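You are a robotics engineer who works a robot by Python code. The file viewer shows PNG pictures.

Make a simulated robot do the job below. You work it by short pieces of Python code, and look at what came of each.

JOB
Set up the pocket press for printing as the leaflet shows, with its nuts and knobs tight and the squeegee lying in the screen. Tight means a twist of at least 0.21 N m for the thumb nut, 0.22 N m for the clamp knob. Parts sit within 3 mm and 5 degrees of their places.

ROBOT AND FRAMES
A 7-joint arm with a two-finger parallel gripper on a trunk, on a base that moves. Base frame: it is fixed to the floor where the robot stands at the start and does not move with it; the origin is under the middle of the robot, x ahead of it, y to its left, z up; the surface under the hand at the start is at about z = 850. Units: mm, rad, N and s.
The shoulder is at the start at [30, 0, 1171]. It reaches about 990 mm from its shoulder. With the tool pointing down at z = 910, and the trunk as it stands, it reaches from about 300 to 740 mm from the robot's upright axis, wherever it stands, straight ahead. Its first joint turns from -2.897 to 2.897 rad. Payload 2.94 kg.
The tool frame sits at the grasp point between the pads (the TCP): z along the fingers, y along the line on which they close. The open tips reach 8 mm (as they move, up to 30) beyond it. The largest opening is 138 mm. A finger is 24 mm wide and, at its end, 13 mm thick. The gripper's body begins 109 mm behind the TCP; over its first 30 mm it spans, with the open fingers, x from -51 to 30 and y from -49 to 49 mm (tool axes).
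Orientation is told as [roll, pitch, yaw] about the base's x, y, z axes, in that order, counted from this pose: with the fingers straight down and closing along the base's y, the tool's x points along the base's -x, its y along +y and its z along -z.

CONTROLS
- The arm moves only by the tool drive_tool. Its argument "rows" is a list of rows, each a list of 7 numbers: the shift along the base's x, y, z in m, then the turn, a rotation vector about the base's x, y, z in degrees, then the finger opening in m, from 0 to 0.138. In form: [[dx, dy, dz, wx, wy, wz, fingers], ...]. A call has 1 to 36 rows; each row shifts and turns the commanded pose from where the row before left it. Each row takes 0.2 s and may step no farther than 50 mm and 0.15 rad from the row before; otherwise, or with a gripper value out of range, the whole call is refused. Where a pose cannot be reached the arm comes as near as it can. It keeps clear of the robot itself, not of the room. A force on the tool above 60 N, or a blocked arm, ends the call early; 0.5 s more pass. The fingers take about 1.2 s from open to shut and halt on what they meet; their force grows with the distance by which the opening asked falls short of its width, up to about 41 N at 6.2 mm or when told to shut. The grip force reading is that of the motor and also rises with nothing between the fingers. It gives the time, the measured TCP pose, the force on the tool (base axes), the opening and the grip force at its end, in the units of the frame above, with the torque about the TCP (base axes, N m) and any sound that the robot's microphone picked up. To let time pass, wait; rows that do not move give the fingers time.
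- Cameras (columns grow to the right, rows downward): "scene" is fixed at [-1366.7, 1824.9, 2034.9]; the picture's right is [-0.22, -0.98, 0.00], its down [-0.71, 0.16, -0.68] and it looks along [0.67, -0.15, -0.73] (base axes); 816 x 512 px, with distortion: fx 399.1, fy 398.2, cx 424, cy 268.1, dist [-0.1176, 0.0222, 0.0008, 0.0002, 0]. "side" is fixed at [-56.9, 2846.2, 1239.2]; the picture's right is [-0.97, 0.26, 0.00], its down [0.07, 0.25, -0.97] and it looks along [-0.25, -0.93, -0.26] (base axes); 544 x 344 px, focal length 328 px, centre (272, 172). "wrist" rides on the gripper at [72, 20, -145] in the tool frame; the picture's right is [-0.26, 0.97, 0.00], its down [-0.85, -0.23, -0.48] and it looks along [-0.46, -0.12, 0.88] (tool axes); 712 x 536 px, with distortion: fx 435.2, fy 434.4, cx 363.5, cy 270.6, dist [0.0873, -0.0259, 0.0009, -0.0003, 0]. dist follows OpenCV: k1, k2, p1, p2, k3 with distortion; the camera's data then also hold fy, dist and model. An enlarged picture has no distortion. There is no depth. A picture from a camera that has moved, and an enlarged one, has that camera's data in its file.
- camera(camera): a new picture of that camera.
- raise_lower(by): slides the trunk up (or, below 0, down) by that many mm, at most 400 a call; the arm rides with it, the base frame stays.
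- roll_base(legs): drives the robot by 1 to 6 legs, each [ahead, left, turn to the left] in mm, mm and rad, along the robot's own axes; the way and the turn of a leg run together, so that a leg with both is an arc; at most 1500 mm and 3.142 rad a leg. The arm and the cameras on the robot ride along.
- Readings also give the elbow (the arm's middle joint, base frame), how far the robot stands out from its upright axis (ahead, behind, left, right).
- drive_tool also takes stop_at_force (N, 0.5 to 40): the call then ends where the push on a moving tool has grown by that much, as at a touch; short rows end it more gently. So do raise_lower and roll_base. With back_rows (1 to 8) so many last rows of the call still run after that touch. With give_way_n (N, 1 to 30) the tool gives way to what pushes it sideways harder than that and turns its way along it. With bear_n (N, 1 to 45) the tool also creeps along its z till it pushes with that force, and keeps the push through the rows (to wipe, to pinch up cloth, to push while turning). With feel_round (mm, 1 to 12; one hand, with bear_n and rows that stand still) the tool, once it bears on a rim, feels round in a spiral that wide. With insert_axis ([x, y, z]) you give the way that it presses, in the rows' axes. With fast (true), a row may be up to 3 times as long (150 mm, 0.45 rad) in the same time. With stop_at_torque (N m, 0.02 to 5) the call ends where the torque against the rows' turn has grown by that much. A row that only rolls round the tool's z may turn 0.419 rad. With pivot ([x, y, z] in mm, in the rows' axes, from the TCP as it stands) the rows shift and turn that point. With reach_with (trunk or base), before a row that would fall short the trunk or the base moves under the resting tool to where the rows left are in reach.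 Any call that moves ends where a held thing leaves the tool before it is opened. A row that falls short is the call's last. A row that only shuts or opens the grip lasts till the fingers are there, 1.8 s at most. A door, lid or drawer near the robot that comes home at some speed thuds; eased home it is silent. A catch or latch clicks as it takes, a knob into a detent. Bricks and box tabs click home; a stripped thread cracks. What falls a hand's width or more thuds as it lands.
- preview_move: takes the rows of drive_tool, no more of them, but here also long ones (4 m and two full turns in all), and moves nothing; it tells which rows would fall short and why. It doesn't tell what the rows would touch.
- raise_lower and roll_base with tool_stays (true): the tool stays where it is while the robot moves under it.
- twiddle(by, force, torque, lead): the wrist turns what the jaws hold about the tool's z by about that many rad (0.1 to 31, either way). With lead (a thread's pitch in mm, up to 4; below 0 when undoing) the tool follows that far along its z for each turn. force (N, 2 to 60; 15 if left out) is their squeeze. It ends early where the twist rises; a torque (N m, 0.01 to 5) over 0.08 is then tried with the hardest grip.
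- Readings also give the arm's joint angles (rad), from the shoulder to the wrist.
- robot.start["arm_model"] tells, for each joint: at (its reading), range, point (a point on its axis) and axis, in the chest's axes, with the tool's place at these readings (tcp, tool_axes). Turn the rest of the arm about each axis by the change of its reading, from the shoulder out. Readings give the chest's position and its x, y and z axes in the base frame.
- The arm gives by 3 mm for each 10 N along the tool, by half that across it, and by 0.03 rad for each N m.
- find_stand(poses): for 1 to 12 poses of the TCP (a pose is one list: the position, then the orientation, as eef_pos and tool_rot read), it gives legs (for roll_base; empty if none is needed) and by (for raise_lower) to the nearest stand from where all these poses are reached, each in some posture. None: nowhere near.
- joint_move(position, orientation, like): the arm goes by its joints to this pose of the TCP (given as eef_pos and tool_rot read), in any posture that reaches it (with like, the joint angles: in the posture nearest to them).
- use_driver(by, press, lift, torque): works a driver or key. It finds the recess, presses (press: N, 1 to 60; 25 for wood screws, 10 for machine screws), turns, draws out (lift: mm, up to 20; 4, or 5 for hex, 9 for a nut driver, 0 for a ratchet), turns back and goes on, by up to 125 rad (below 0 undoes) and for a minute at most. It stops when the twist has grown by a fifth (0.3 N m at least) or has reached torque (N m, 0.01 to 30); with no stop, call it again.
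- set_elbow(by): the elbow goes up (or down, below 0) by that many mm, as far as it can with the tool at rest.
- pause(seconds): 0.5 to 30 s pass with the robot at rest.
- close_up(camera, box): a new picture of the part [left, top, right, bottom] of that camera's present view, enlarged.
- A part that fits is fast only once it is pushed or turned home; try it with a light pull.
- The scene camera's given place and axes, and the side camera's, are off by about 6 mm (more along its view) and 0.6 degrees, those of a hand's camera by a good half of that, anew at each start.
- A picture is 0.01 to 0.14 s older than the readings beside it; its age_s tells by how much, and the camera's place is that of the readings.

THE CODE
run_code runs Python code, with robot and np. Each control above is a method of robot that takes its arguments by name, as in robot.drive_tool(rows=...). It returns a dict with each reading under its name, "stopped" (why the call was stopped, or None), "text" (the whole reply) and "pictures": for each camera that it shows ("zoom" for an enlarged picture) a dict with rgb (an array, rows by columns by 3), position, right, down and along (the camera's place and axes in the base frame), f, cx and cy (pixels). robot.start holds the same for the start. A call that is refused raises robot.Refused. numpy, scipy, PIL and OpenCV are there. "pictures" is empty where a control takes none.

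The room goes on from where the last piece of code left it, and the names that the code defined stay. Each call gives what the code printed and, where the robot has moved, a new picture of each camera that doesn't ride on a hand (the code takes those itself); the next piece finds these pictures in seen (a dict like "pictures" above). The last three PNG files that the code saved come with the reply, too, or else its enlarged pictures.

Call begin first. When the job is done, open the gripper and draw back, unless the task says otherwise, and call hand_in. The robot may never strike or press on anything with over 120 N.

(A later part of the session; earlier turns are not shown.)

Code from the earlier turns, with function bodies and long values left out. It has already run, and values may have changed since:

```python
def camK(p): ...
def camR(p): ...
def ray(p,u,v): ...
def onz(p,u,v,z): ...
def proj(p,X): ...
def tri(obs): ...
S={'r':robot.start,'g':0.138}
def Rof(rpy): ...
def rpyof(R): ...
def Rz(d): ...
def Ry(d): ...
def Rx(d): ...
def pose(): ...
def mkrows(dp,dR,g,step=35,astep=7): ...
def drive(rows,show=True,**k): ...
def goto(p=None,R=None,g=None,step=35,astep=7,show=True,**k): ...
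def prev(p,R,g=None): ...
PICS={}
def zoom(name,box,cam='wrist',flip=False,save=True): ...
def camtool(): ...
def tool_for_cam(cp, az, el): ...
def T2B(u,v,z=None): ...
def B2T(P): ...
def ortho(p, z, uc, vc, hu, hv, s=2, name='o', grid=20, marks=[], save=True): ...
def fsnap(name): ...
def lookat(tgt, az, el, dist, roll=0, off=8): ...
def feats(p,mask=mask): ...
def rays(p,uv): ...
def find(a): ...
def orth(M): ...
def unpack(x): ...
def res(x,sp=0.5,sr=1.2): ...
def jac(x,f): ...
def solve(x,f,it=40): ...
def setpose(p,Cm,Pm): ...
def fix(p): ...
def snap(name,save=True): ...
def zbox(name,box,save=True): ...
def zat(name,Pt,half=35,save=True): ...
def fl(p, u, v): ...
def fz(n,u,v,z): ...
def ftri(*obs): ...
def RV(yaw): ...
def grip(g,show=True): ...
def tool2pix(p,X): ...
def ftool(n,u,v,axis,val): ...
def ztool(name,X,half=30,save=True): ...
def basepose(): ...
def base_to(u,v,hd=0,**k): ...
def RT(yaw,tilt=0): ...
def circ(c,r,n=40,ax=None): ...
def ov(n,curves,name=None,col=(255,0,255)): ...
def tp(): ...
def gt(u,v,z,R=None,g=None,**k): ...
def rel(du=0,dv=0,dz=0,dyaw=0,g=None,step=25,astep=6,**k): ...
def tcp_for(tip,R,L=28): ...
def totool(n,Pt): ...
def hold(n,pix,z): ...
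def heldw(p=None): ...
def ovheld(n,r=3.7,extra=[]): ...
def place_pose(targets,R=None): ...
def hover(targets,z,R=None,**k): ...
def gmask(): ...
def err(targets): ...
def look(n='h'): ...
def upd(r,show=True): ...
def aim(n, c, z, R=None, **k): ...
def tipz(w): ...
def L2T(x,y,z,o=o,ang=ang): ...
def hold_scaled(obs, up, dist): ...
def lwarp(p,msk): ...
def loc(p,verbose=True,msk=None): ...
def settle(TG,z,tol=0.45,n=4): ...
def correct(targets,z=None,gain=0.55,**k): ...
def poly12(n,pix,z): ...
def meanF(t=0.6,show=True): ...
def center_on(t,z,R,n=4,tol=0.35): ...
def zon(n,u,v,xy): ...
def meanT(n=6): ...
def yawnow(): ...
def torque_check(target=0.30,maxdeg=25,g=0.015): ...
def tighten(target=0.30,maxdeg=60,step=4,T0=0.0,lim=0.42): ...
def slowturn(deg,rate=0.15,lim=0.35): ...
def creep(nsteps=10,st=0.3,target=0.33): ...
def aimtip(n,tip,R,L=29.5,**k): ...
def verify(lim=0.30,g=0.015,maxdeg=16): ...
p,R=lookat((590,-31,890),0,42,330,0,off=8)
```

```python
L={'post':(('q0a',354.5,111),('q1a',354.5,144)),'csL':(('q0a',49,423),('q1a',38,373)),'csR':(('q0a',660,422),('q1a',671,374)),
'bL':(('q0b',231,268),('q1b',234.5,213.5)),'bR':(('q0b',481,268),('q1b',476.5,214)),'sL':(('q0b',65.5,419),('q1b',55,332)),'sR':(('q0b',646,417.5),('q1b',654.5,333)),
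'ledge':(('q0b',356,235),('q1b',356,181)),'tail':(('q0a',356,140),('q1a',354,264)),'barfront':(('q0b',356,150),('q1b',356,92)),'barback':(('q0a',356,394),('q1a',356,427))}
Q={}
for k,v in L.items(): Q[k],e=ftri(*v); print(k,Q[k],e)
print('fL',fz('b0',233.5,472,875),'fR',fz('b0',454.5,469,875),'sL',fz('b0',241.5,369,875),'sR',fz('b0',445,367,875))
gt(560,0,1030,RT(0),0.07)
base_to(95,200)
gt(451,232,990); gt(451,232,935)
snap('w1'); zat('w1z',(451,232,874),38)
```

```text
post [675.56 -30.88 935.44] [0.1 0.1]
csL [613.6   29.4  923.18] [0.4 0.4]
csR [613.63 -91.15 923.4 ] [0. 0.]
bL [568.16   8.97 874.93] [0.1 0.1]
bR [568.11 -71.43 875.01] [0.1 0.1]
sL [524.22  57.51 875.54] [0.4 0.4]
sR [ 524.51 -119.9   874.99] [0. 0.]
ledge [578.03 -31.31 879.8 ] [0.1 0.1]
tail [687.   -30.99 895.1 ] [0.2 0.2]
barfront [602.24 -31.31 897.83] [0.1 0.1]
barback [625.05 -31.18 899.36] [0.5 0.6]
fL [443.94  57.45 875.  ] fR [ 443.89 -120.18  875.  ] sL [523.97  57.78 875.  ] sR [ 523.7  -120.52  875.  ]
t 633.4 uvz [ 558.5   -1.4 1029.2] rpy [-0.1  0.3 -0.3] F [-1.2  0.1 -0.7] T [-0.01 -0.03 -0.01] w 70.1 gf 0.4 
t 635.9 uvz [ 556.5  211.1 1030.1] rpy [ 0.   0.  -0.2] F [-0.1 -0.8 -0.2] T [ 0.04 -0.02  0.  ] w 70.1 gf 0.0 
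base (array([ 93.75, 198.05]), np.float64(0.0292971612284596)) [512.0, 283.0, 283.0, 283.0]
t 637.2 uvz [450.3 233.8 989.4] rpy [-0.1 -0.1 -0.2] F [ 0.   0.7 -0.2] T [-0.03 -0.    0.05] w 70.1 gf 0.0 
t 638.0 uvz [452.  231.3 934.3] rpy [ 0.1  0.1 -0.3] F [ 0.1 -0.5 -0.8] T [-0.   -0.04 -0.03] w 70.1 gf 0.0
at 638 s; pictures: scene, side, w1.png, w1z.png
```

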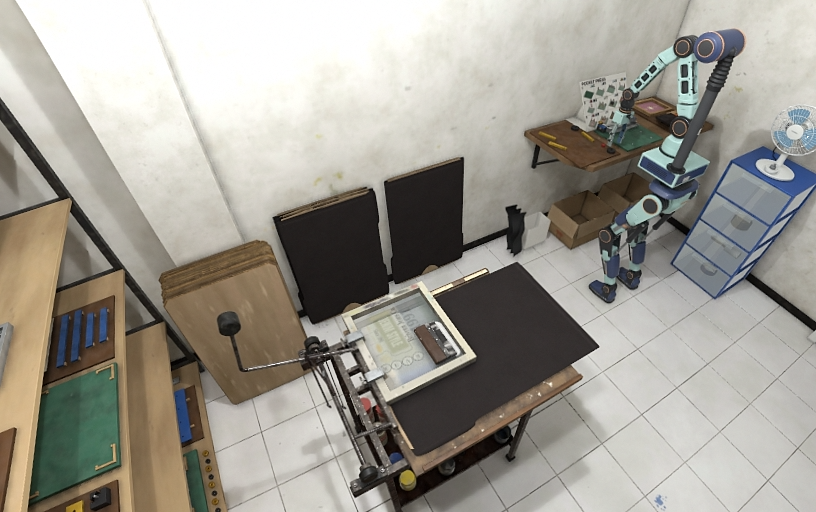

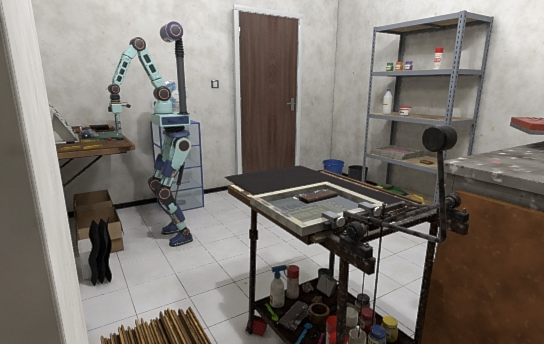

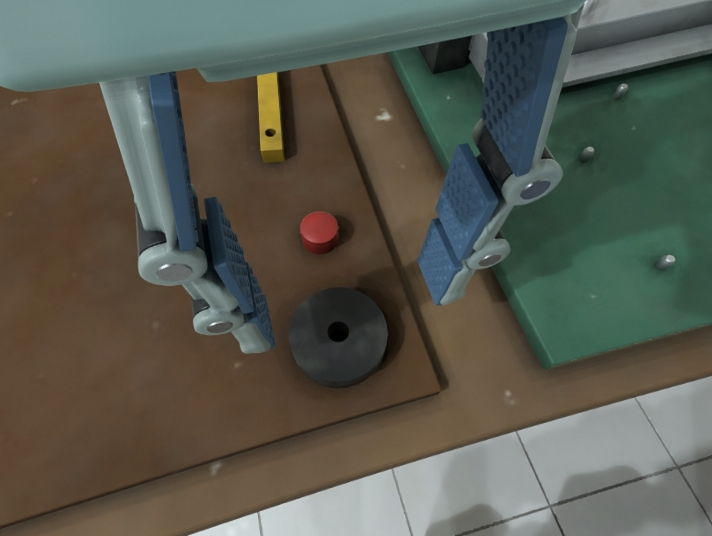

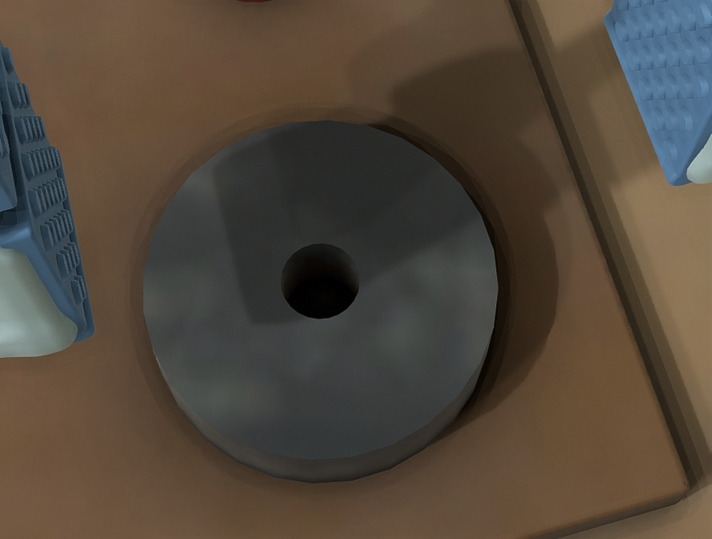

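```python
b=fz('w1z',320,483,860); print(b,zon('w1z',320,459,b))
print(ftri(('w1z',320,281),('n0',150,378),('t0',451,434),('g0',515,521)))
c=fz('w1z',320,281,872.5); print(c,np.linalg.norm(fz('w1z',281,281,872.5)-fz('w1z',359,281,872.5)),np.linalg.norm(fz('w1z',143,290,872.5)-fz('w1z',498,290,872.5)))
R=RT(0)
aim('w1',c,903,R,g=0.062)
snap('w2',save=False); aim('w2',c,891.5,R,step=3,stop_at_force=4)
grip(0.054); grip(0.035)
snap('w3',save=False); ztool('w3z',(0,0,20),30)
```

```text
[426.86 243.9  860.  ] [426.81 243.61 873.89]
(array([451.13, 237.  , 873.11]), array([0.8, 1.2, 0.4, 0.7]))
[451.33 237.07 872.5 ] 11.04259931152577 50.114528247853066
t 639.0 uvz [451.2 238.3 903.4] rpy [-0.1  0.2  0.3] F [0.3 1.2 0.4] T [ 0.02 -0.02 -0.04] w 62.2 gf 0.5 
t 640.4 uvz [453.2 236.  891.2] rpy [-0.4 -0.2 -0.3] F [-0.7 -0.2  0. ] T [-0.01  0.03 -0.01] w 62.2 gf 0.3 
t 640.9 uvz [453.1 235.9 891.3] rpy [-0.4 -0.2 -0.3] F [-0.3 -0.5  0.4] T [-0.01 -0.01  0.  ] w 53.8 gf 0.0 
   > mean force: [0.37, 0.08, -0.34]
t 641.7 uvz [453.2 236.2 891.4] rpy [-0.4 -0.3 -0.3] F [0.7 1.7 1. ] T [-0.06 -0.02 -0.01] w 45.9 gf 40.7 
   > mean force: [-0.01, 0.42, 0.45]
at 642 s; pictures: scene, side, w3z.png
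```

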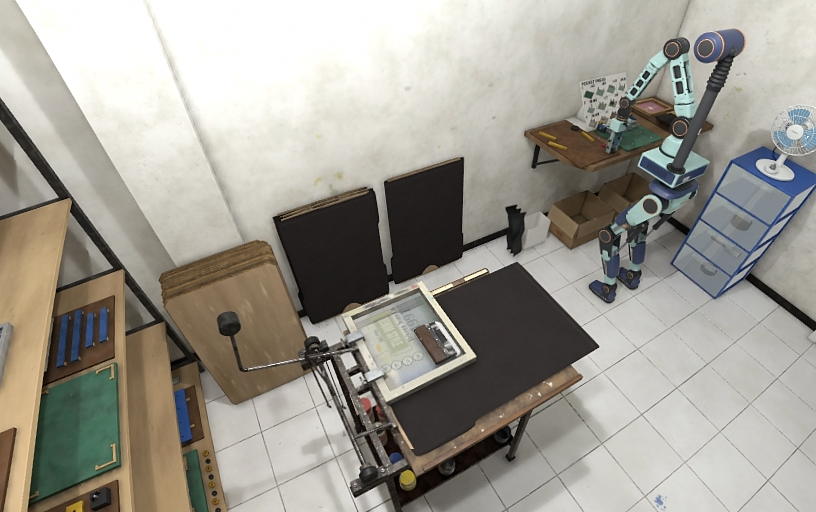

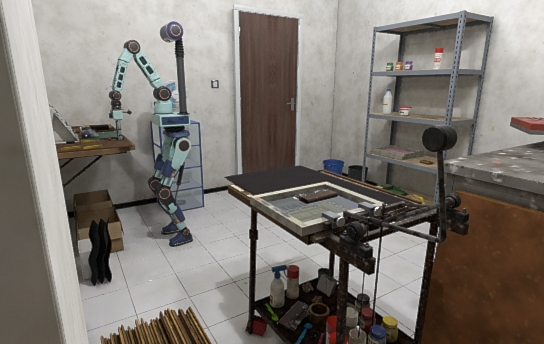

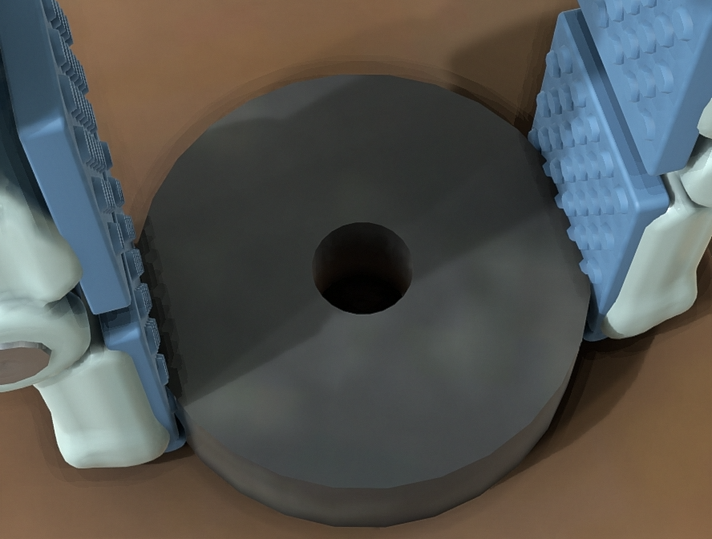

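```python
hold('w3z',[(362.5,268)],873.7)
rel(dz=8,step=4); rel(dz=110)
TG=[Q['post']]
gt(600,50,1015); gt(660,-31,1005)
hover(TG,965,RT(0),step=15)
settle(TG,953,tol=0.5,n=5)
ztool('hz',(0,0,25),35); ovheld('hz',5.5,extra=[circ(t,4) for t in TG])
```

```text
held [[ 1.03 -0.53 17.82]] up [-0.   -0.01 -1.  ] world [array([451.8 , 235.62, 873.7 ])] 0.0
t 642.6 uvz [452.7 236.6 899.3] rpy [-0.4 -0.2 -0.3] F [ 0.3  0.8 -1.5] T [-0.   -0.01  0.01] w 45.9 gf 40.9 
t 644.0 uvz [ 453.3  238.4 1009.7] rpy [-0.4 -0.2 -0.3] F [-0.1  0.  -2.4] T [ 0.    0.01 -0.05] w 45.9 gf 40.6 
t 645.8 uvz [ 599.3   46.8 1013.9] rpy [-0.1 -0.1 -0.2] F [-0.2 -0.3 -2.1] T [-0.05 -0.01 -0.04] w 45.9 gf 41.1 
t 646.8 uvz [ 660.7  -29.1 1006.4] rpy [-0.1 -0.1 -0.2] F [ 0.3 -0.9 -2. ] T [-0.01 -0.02  0.01] w 45.9 gf 40.6 
t 647.6 uvz [675.5 -29.6 981.5] rpy [-0.3 -0.4 -0.2] F [ 0.3 -0.4 -1.4] T [ 0.01 -0.   -0.02] w 45.9 gf 40.9 
loc n 128 d [ 0.48 -0.51 -0.12] [ 0.31  0.38 -0.01] res 0.05
held at [[674.87, -30.76, 963.8]] err [ 0.69 -0.12] dyaw 0.00 tilt [-0.07 -0.05]
loc n 106 d [ 0.73 -0.11 -0.29] [-0.02  0.18  0.05] res 0.05
held at [[675.17, -30.96, 953.48]] err [0.39 0.08] dyaw 0.00 tilt [-0.15 -0.06]
at 648 s; pictures: scene, side, hz.png
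```

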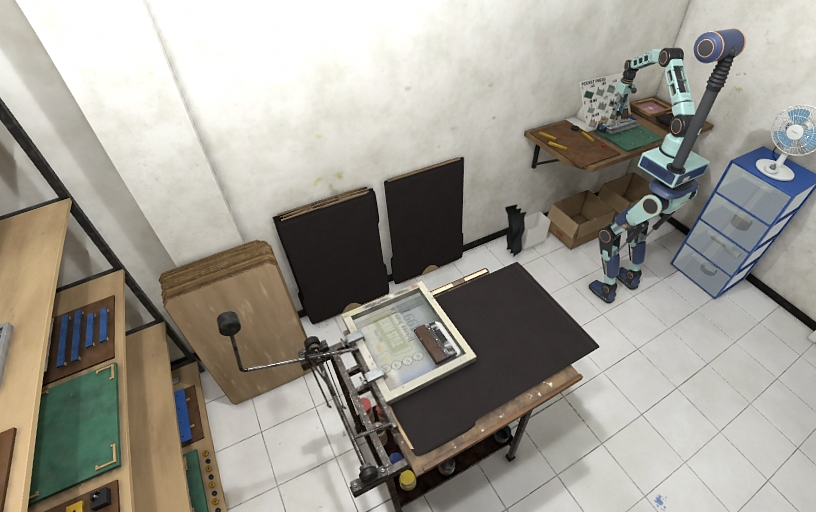

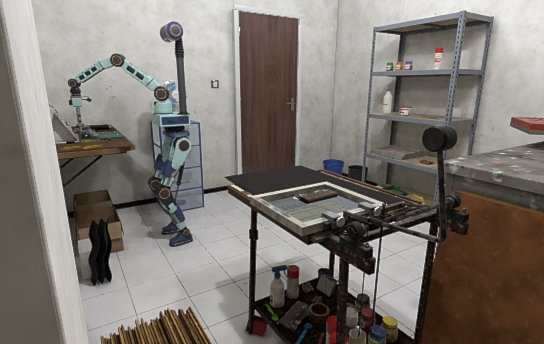

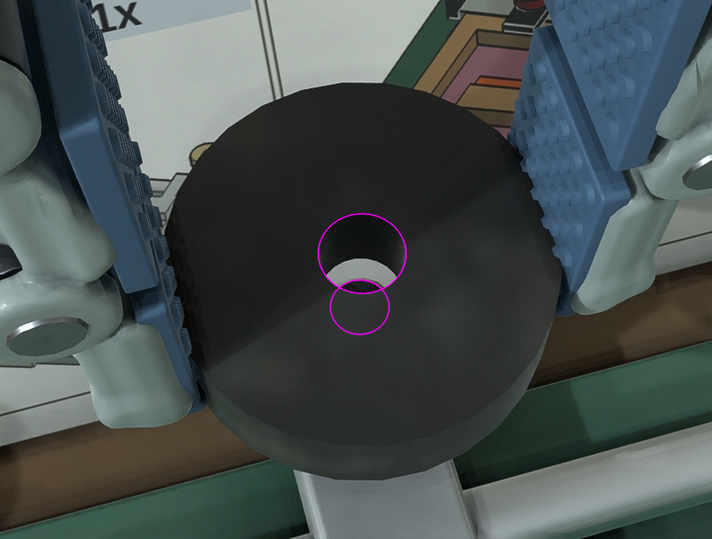

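```python
r=rel(dz=-14,step=1.5,stop_at_force=4)
look(); err(TG)
if not r['stopped']:
    r=rel(dz=-33,step=2,stop_at_force=4)
    look(); err(TG)
meanF()
ztool('hz',(0,0,25),35)
```

```text
t 650.7 uvz [676.  -31.2 958.1] rpy [-0.3 -0.4 -0.2] F [ 0.6  0.5 -2.2] T [-0.02  0.01  0.01] w 45.9 gf 40.5 
loc n 93 d [ 0.38  0.38 -0.34] [-0.71 -0.08 -0.91] res 0.05
held at [[675.78, -31.13, 939.48]] err [-0.22  0.25] dyaw 0.00 tilt [-0.14 -0.07]
t 654.9 uvz [676.6 -30.4 927.7] rpy [-0.2 -0.3 -0.2] F [ 0.4 -0.7  0.7] T [0.01 0.06 0.02] w 45.9 gf 41.0 STOP
   > stopped in row 17: the force on the tool changed by as much as was asked
loc n 69 d [ 0.13 -0.46 -0.23] [-0.7  -0.34 -0.15] res 0.05
held at [[675.32, -31.23, 909.98]] err [0.25 0.35] dyaw 0.00 tilt [-0.01 -0.06]
meanF [-0.09  0.29  0.19] T [-0.01  0.06  0.02] z 927.7
at 655 s; pictures: scene, side, hz.png
```

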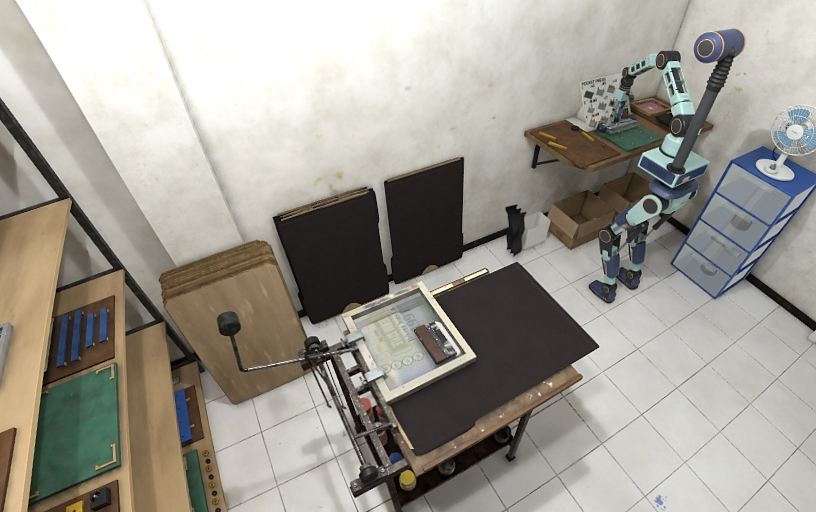

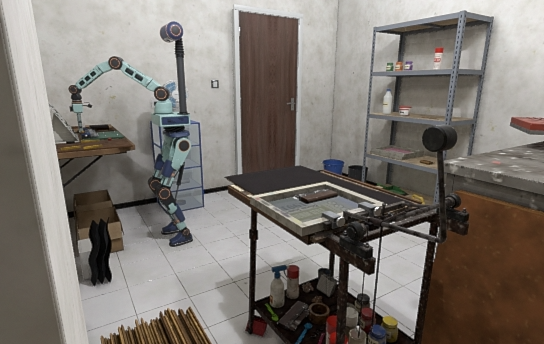

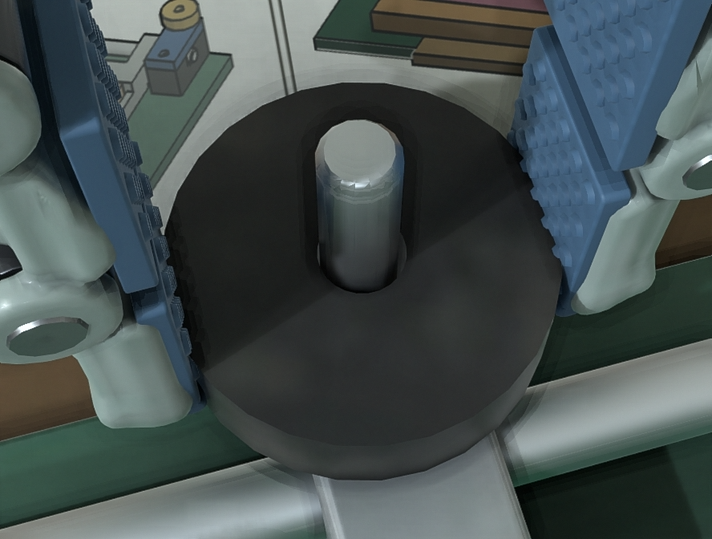

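```python
grip(0.060); rel(dz=50,step=10,stop_at_force=5); rel(du=-50,dz=30)
gt(620,200,1010,RT(-45)); gt(680,290,1000,RT(-90))
R=RT(-90,12)
goto(tcp_for((752,233,905),R),R,0.064,step=20)
snap('w1'); zat('w1z',(752,232,874),38)
```

```text
t 656.0 uvz [676.6 -30.4 927.6] rpy [-0.2 -0.3 -0.2] F [ 0.5  0.6 -0.3] T [-0.01  0.01 -0.03] w 59.4 gf 0.2 
   > mean force: [0.03, -0.19, 0.02]
t 658.4 uvz [675.7 -30.9 979. ] rpy [-0.2 -0.3 -0.2] F [-0.1  0.4  0.3] T [-0.02 -0.   -0.01] w 59.4 gf 0.1 
t 659.5 uvz [ 625.2  -31.1 1008. ] rpy [-0.5 -0.5 -0.3] F [ 0.4  0.5 -0.2] T [0.01 0.01 0.03] w 59.4 gf 0.0 
t 661.3 uvz [ 618.7  200.2 1011.1] rpy [ -0.2   0.2 -44.8] F [ 0.5 -0.3  1. ] T [0.03 0.   0.01] w 59.4 gf 0.0 
t 663.3 uvz [680.3 289.  997.4] rpy [  0.6   0.1 -90.3] F [ 0.3 -0.1 -0.7] T [ 0.01 -0.   -0.01] w 59.4 gf 0.1 
t 665.0 uvz [753.9 239.8 934.1] rpy [ -0.2 -12.1 -89.8] F [-0.7 -0.5 -0.5] T [-0.01 -0.01 -0.05] w 63.4 gf 0.0
at 665 s; pictures: scene, side, w1.png, w1z.png
```

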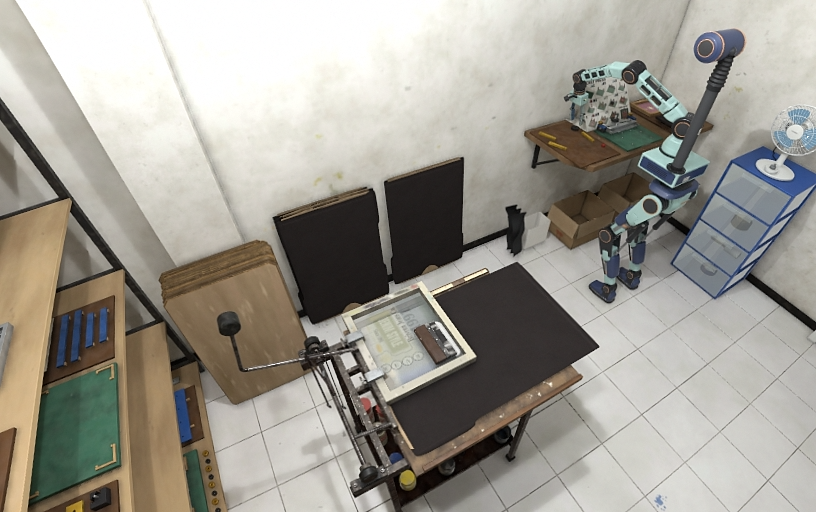

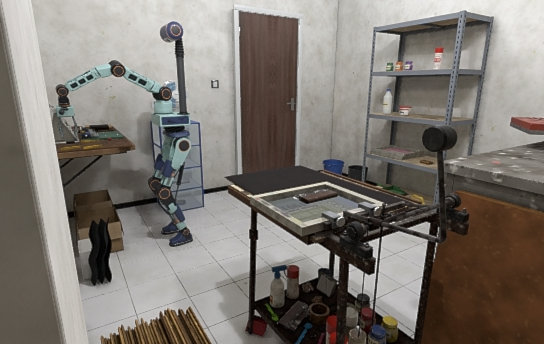

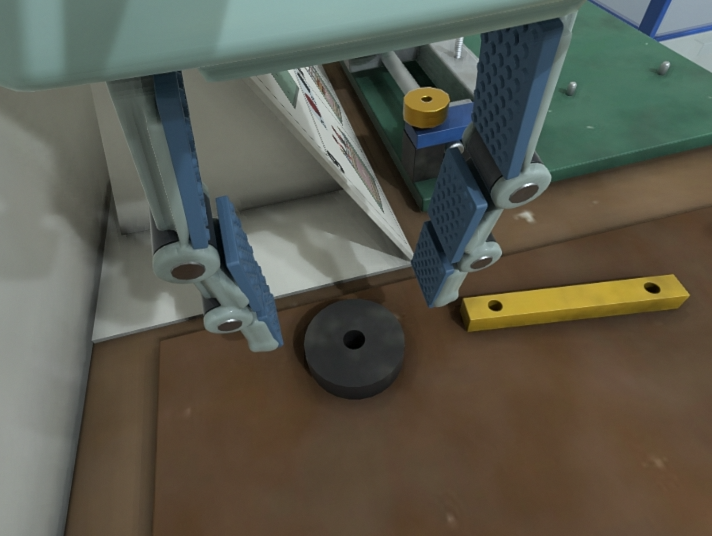

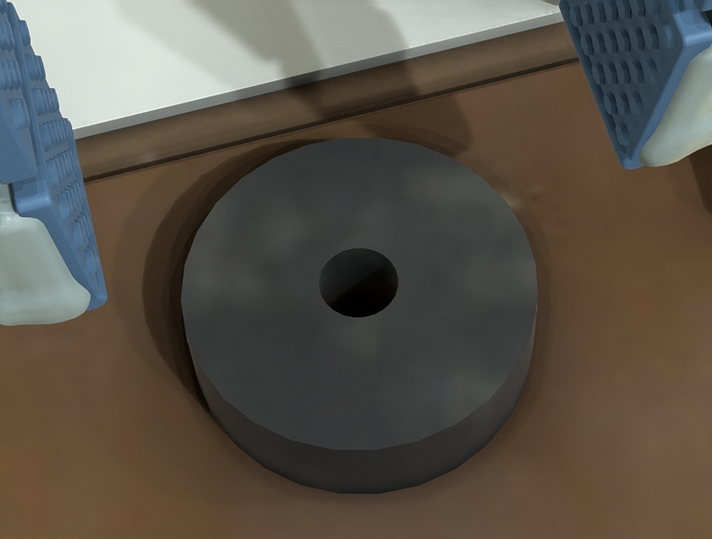

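```python
c=fz('w1z',358.5,282.5,873.8); print(c)
aimtip('w1',(c[0],c[1]-1,876),R,g=0.060,stop_at_force=4)
snap('w2',save=False); aimtip('w2',(c[0],c[1]-1,864.5),R,step=3,stop_at_force=4)
grip(0.053); grip(0.035)
snap('w3',save=False); ztool('w3z',(0,0,20),30)
```

```text
[752.08 233.87 873.8 ]
t 666.5 uvz [752.8 238.  905.2] rpy [ -0.1 -12.1 -89.8] F [ 0.4 -0.2 -0.1] T [-0.02  0.02 -0.02] w 59.6 gf 0.1 
t 667.9 uvz [751.9 240.3 891.4] rpy [ -0.2 -12.1 -89.8] F [ 0.1  0.2 -1.2] T [ 0.    0.01 -0.01] w 59.6 gf 0.2 
t 668.5 uvz [751.8 240.5 891.3] rpy [  0.1 -11.7 -89.9] F [-0.5 -0.3 -0.1] T [0.02 0.01 0.01] w 53.0 gf 0.3 
   > mean force: [-0.18, -0.19, 0.08]
t 669.2 uvz [751.9 240.4 891.4] rpy [  0.1 -11.6 -89.9] F [ 0.3 -0.1  0. ] T [ 0.03 -0.07 -0.03] w 45.8 gf 40.7 
   > mean force: [-0.07, 0.14, -0.27]
at 669 s; pictures: scene, side, w3z.png
```

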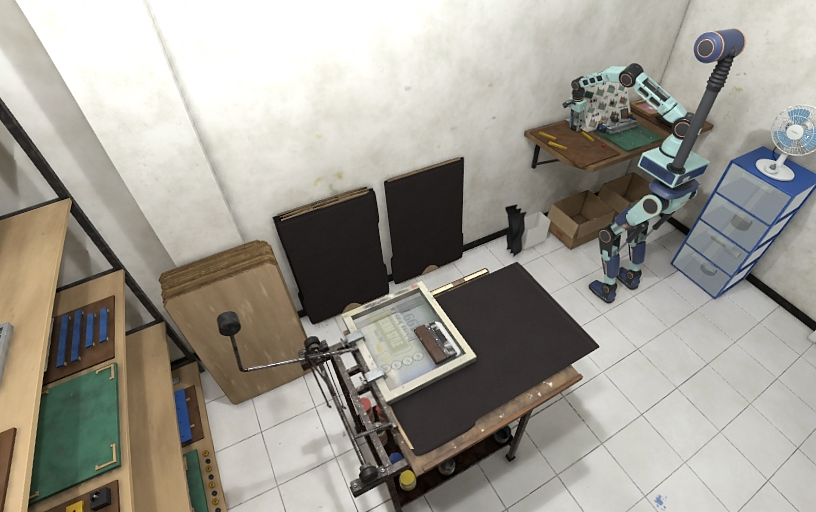

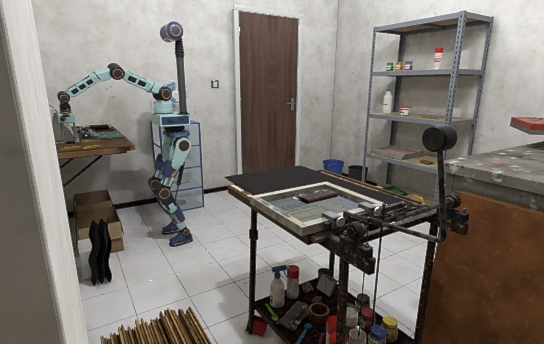

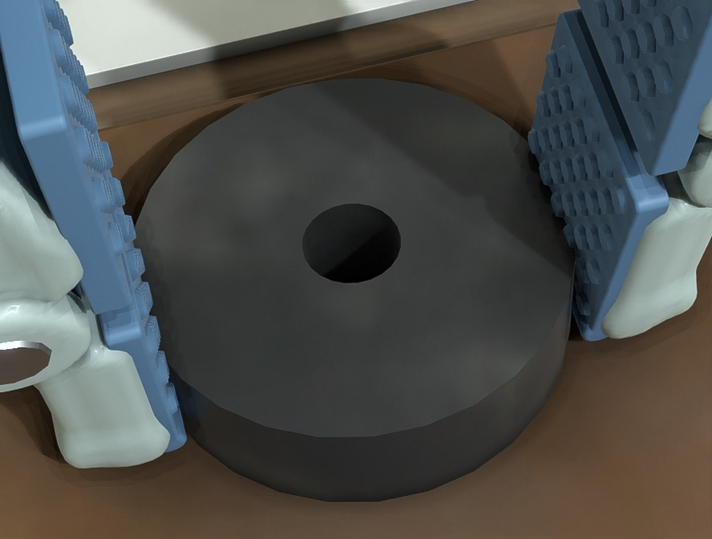

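```python
hold('w3z',[(352,243)],873.7)
rel(dz=8,step=4); rel(dv=20,dz=50,step=15); rel(du=-110,dz=65)
gt(610,120,1015,RT(0,11.6)); gt(655,-31,1005)
hover(TG,965,RT(0,11.6),step=15)
settle(TG,953,tol=0.5,n=5)
ztool('hz',(0,0,25),35); ovheld('hz',5.5,extra=[circ(t,4) for t in TG])
```

```text
held [[-3.17 -0.48 19.9 ]] up [-0.2   0.   -0.98] world [array([751.31, 233.1 , 873.7 ])] 0.0
t 670.1 uvz [751.2 240.8 900.6] rpy [  0.  -11.6 -89.9] F [ 0.4 -0.4 -1.7] T [ 0.01  0.01 -0.01] w 45.8 gf 40.2 
t 671.4 uvz [751.5 260.9 951.6] rpy [  0.1 -11.6 -89.9] F [-0.1 -0.3 -2.2] T [0.02 0.   0.  ] w 45.8 gf 41.3 
t 673.0 uvz [ 641.3  259.9 1016.8] rpy [  0.1 -11.6 -89.9] F [ 0.4 -0.1 -1.7] T [ 0.02  0.02 -0.01] w 45.8 gf 40.6 
t 675.9 uvz [ 609.7  122.  1013.3] rpy [  0.2 -11.7   0.1] F [ 0.4 -0.5 -2.3] T [0.03 0.   0.01] w 45.8 gf 41.0 
t 677.3 uvz [ 656.3  -32.7 1004.8] rpy [  0.1 -11.9  -0. ] F [-0.9  0.1 -1.5] T [-0.03 -0.    0.02] w 45.8 gf 40.9 
t 678.1 uvz [667.9 -29.8 984.8] rpy [ -0.1 -11.9  -0. ] F [ 0.1 -0.4 -2.5] T [0.02 0.03 0.01] w 45.8 gf 40.2 
loc n 134 d [ 1.06 -0.18 -0.31] [ 1.42  0.72 -0.25] res 0.05
held at [[676.52, -30.0, 965.77]] err [-0.96 -0.88] dyaw 0.00 tilt [-0.2   0.05]
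loc n 127 d [ 0.04  0.44 -0.69] [-0.32  0.67  0.17] res 0.04
held at [[675.39, -30.38, 953.41]] err [ 0.17 -0.51] dyaw 0.00 tilt [-0.23  0.03]
loc n 125 d [ 0.08  0.4  -0.79] [-1.12  0.56  0.04] res 0.05
held at [[675.64, -30.69, 952.94]] err [-0.08 -0.19] dyaw 0.00 tilt [-0.21  0.02]
at 679 s; pictures: scene, side, hz.png
```

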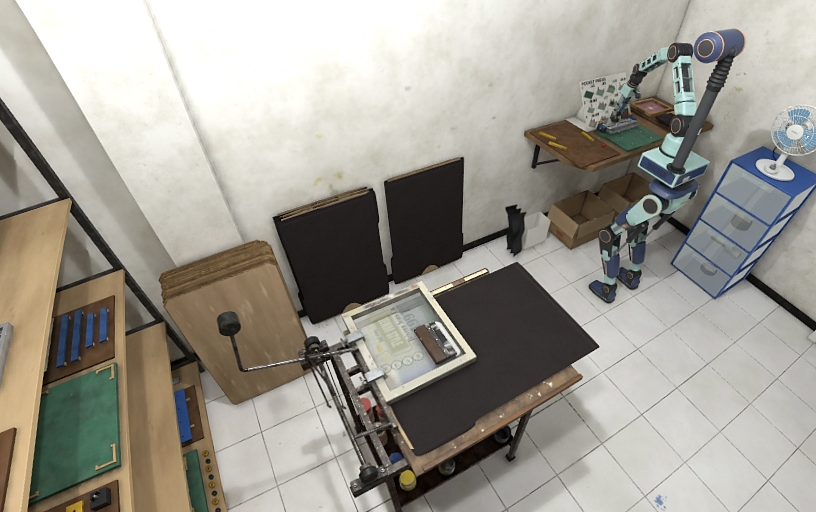

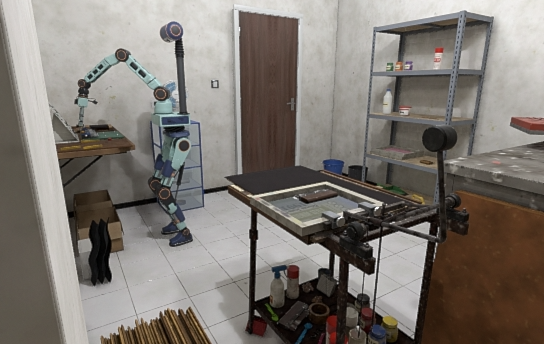

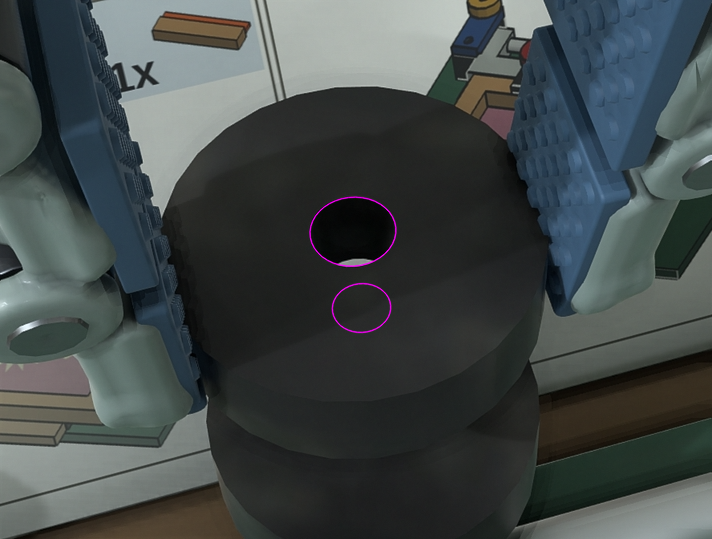

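```python
r=rel(dz=-14,step=1.5,stop_at_force=4)
look(); err(TG)
if not r['stopped']:
    r=rel(dz=-19,step=2,stop_at_force=4)
    look(); err(TG)
meanF()
ztool('hz',(0,0,25),35)
if heldw()[0][0,2]<925.5:
    grip(0.060); rel(dz=40,step=10,stop_at_force=5); rel(du=-50,dz=30)
    gt(517,236,1000,RT(0),0.045); gt(517,236,935)
    snap('c1',save=False); zat('c1z',(517,236,870),22)
```

```text
t 681.5 uvz [667.9 -30.6 958.5] rpy [  0.1 -11.9  -0. ] F [ 0.1 -0.7 -2.6] T [ 0.01 -0.01  0.02] w 45.8 gf 41.0 
loc n 103 d [ 1.1  -0.29 -0.95] [-0.31 -0.18 -1.34] res 0.05
held at [[676.06, -31.45, 938.86]] err [-0.5   0.56] dyaw 0.00 tilt [-0.2   0.01]
t 683.9 uvz [668.  -30.7 943.2] rpy [  0.1 -11.9  -0. ] F [-0.5  0.4 -1.5] T [-0.02  0.03  0.  ] w 45.8 gf 40.9 STOP
   > stopped in row 9: the force on the tool changed by as much as was asked
loc n 88 d [1.02 0.43 0.07] [ 0.17  0.2  -0.89] res 0.06
held at [[676.04, -31.1, 924.62]] err [-0.48  0.21] dyaw 0.00 tilt [-0.26  0.02]
meanF [-0.5   0.12 -1.75] T [ 0.01  0.01 -0.04] z 943.3
t 685.2 uvz [668.2 -30.8 943.5] rpy [ -0.1 -11.9  -0. ] F [ 0.1  1.1 -0.4] T [-0.01  0.    0.01] w 60.5 gf 0.0 
   > mean force: [-0.26, -0.14, -0.85]
t 687.2 uvz [668.6 -29.9 983.4] rpy [ -0.1 -11.9  -0. ] F [-0.8  0.6  0.4] T [-0.03  0.04  0.  ] w 60.5 gf 0.0 
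t 688.2 uvz [ 616.6  -31.3 1014.8] rpy [ -0.1 -11.9  -0. ] F [-0.2  0.4  0.7] T [-0.01  0.01 -0.03] w 60.5 gf 0.1 
t 690.4 uvz [517.4 236.5 999.4] rpy [-0.3  0.2 -0.1] F [ 0.2 -0.3 -1. ] T [ 0.02  0.   -0.02] w 44.2 gf 0.0 
t 691.2 uvz [517.3 236.5 934. ] rpy [-0.2  0.3  0.1] F [0.3 0.7 0.3] T [-0.01 -0.04  0.01] w 44.2 gf 0.2
at 691 s; pictures: scene, side, hz.png, c1z.png
```

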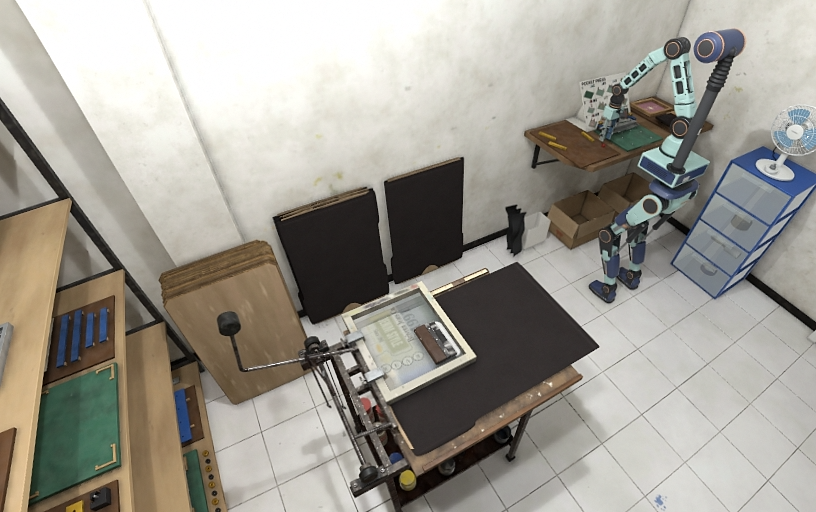

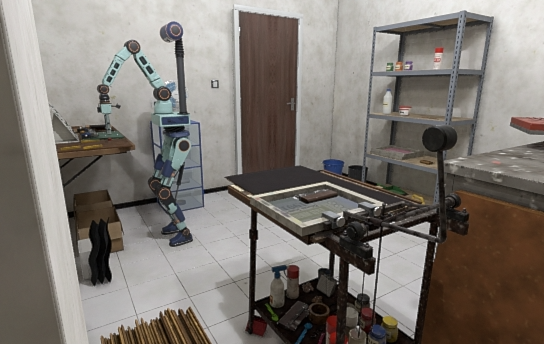

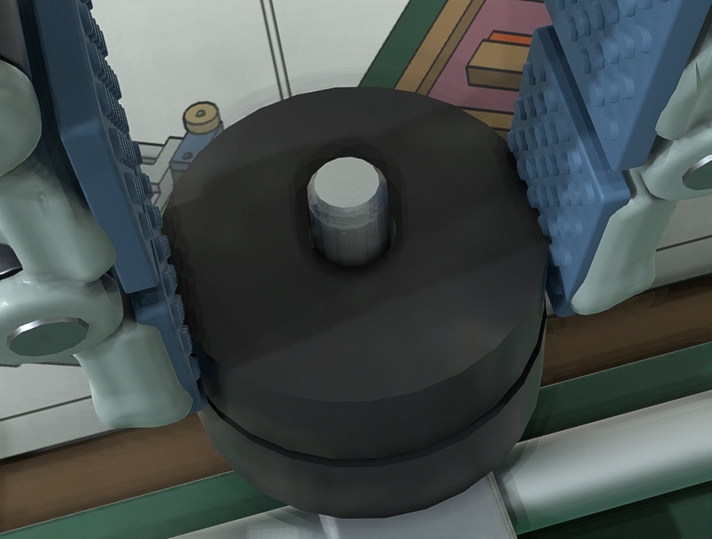

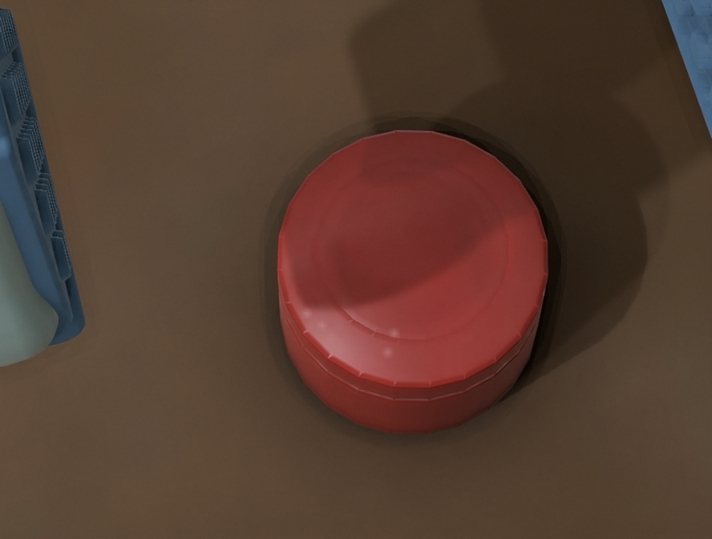

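```python
b=fz('c1z',412,434,860); print(b,zon('c1z',412,388,b))
def circfit(n,pix,z):
    V=np.array([fz(n,u,v,z) for u,v in pix]); A=np.c_[2*V[:,:2],np.ones(len(V))]; s=np.linalg.lstsq(A,(V[:,:2]**2).sum(1),rcond=None)[0]; c=s[:2]
    print('c',c,'R',np.sqrt(s[2]+c@c)); return c
c=circfit('c1z',[(277,262),(548,258),(410,130),(412,388),(305,178),(518,178),(302,335),(523,335)],876)
R=RT(0)
aim('c1',c,905,R,g=0.036)
snap('c2',save=False); aim('c2',c,893,R,step=3,stop_at_force=4)
grip(0.026); grip(0.010)
snap('c3',save=False); ztool('c3z',(0,0,18),20)
```

```text
[505.34 234.23 860.  ] [505.44 234.52 872.56]
c [514.86 231.91] R 10.863662655459859
t 692.2 uvz [514.5 231.2 904.1] rpy [ 0.3  0.2 -0.1] F [-0.1  0.1 -0.6] T [-0.01 -0.01  0.02] w 35.5 gf 0.1 
t 693.5 uvz [515.  233.  892.6] rpy [-0.1 -0.3  0.1] F [-1.6 -0.5 -0.3] T [0.02 0.   0.05] w 35.5 gf 0.1 
t 694.0 uvz [515.1 233.1 892.5] rpy [-0.1 -0.3  0.1] F [-0.5 -0.9  0.1] T [ 0.01 -0.02  0.02] w 25.0 gf 0.1 
   > mean force: [-0.14, 0.14, 0.13]
t 694.8 uvz [515.2 233.2 892.5] rpy [-0.1 -0.3  0.1] F [-0.5  0.   0.1] T [0.03 0.   0.03] w 21.8 gf 41.2 
   > mean force: [-0.22, -0.08, -0.06]
at 695 s; pictures: scene, side, c3z.png
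```

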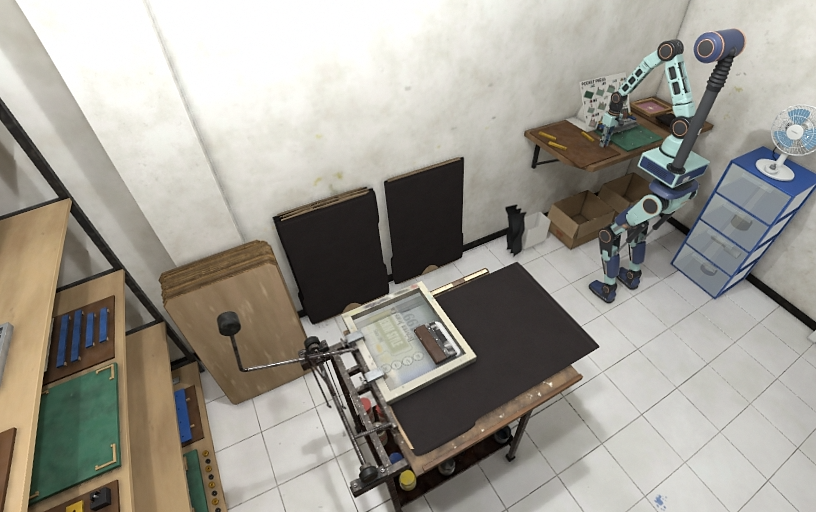

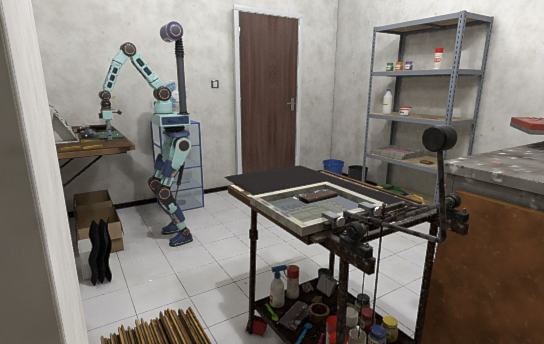

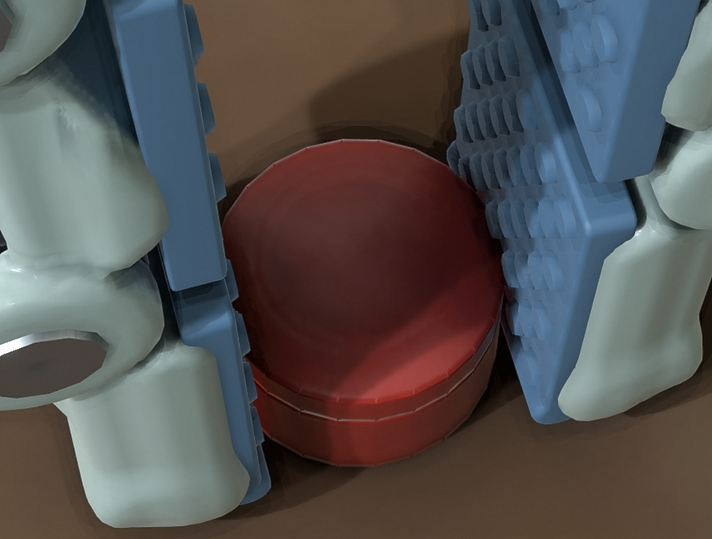

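```python
top=[(360,139),(300,151),(250,183),(226,225),(430,154),(480,200),(503,280),(478,350),(425,390),(360,404),(300,392),(262,365)]
for z in (872,874,876): circfit('c3z',top,z)
circfit('c3z',[(272,436),(310,460),(360,467),(410,459),(455,432),(485,392)],860)
print(ftri(('c1z',412,256),('n0',282,355),('t0',451,354),('g0',506,419),('g1',256,517)))
```

```text
c [516.67 231.87] R 10.96832597315163
c [515.77 232.13] R 10.839041487788329
c [514.86 232.38] R 10.709757002410392
c [515.92 232.01] R 10.720689802384456
(array([516.12, 231.76, 872.33]), array([3.4, 2. , 1.1, 2.2, 3.1]))
at 695 s; pictures: none, as the robot has not moved
```

```python
P_,R_=PICS['c3z']['tool']
S['held']=dict(pts=np.array([totool('c3z',(515.9,232.08,873.7))]),up=R_[2].copy()); print(S['held'])
rel(dz=8,step=4); rel(dz=110)
gt(600,50,1015); gt(660,-31,1005)
hover(TG,975,RT(0),step=15)
look(); zat('hz0',(675,-31,935),22); ov('hz0',[circ(t,4) for t in TG])
settle(TG,953,tol=0.45,n=5)
ztool('hz',(0,0,25),25); ovheld('hz',11,extra=[circ(t,4) for t in TG])
```

```text
{'pts': array([[-0.43, -0.51, 18.89]]), 'up': array([-0.01, -0.  , -1.  ])}
t 695.6 uvz [515.7 232.6 901.2] rpy [-0.1 -0.3  0.1] F [-0.5 -0.3  0.3] T [ 0.01 -0.    0.03] w 21.8 gf 40.5 
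t 697.0 uvz [ 514.7  232.5 1011.4] rpy [-0.1 -0.3  0.1] F [-0.6 -0.8 -0.4] T [-0.03  0.04  0.04] w 21.8 gf 40.5 
t 699.2 uvz [ 600.4   49.2 1014.5] rpy [-0.1 -0.3  0.1] F [0.2 0.8 1.1] T [-0.04  0.03 -0.02] w 21.8 gf 41.2 
t 700.9 uvz [ 660.7  -32.4 1006.1] rpy [-0.1 -0.3  0.1] F [ 0.7  0.2 -1.2] T [-0.04 -0.01 -0.01] w 21.8 gf 41.1 
t 701.8 uvz [675.  -28.1 993.9] rpy [-0.1 -0.3  0.1] F [-0.1  0.7  0.5] T [0.01 0.01 0.01] w 21.8 gf 40.7 
loc n 142 d [ 0.25 -0.12 -0.88] [ 0.44  1.44 -0.86] res 0.05
loc n 142 d [ 0.25 -0.13 -0.88] [ 0.46  1.45 -0.85] res 0.04
held at [[675.73, -29.01, 974.03]] err [-0.16 -1.87] dyaw 0.00 tilt [ 0.09 -0.11]
loc n 109 d [ 0.81 -0.04 -0.22] [ 1.39  0.4  -0.88] res 0.04
held at [[675.76, -30.02, 952.89]] err [-0.2  -0.86] dyaw 0.00 tilt [ 0.01 -0.11]
loc n 110 d [ 0.7  -0.03 -0.04] [ 1.41  0.45 -0.9 ] res 0.04
held at [[675.87, -30.03, 952.65]] err [-0.31 -0.85] dyaw 0.00 tilt [ 0.03 -0.11]
loc n 107 d [ 0.95 -0.02 -0.13] [ 0.67  0.36 -1.04] res 0.04
held at [[675.32, -30.93, 953.71]] err [0.24 0.04] dyaw 0.00 tilt [ 0.04 -0.12]
at 704 s; pictures: scene, side, hz0.png, hz.png
```

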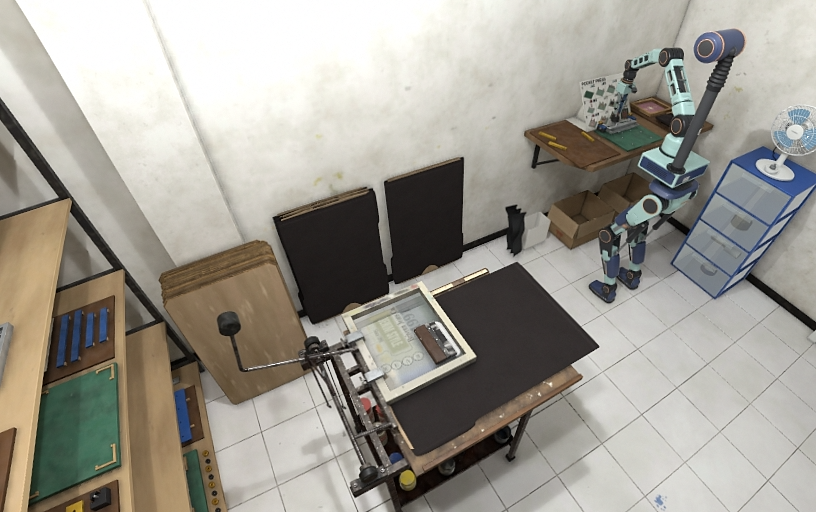

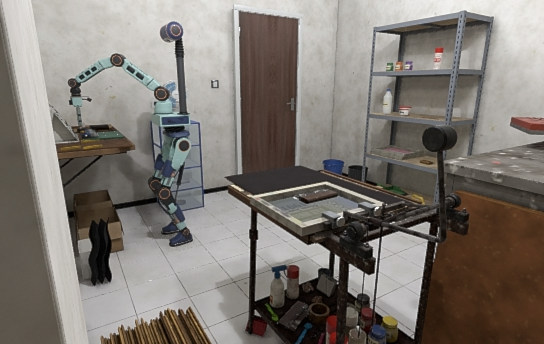

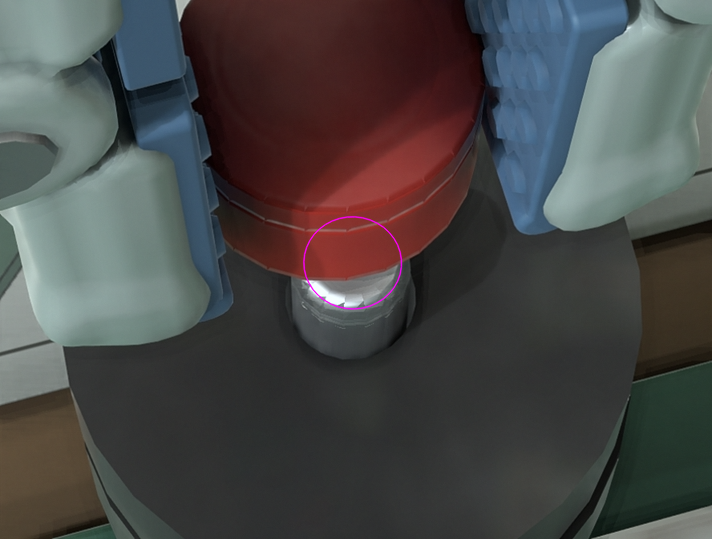

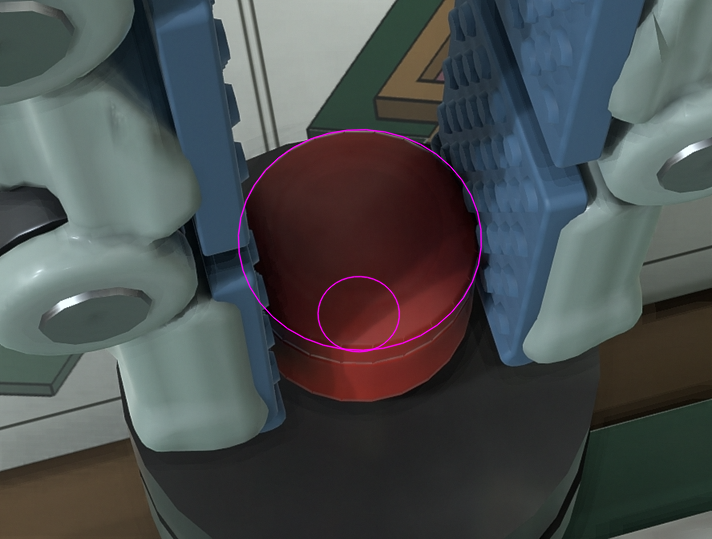

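```python
r=rel(dz=-18,step=1,stop_at_force=5)
look(); err(TG); meanF()
ztool('hz',(0,0,25),25)
zoom('z1',[598,108,640,135],cam='scene')
```

```text
t 707.9 uvz [675.7 -32.  957.8] rpy [-0.1 -0.3  0.1] F [-0.7  0.4  1.1] T [ 0.01 -0.01  0.02] w 21.8 gf 40.9 STOP
   > stopped in row 18: the force on the tool changed by as much as was asked
loc n 89 d [ 0.08  0.99 -0.12] [ 0.89  0.47 -0.62] res 0.04
held at [[675.75, -31.14, 939.26]] err [-0.19  0.26] dyaw 0.00 tilt [ 0.05 -0.1 ]
meanF [0.11 0.38 1.09] T [-0.01 -0.01 -0.01] z 957.9
at 708 s; pictures: scene, side, hz.png, z1.png
```

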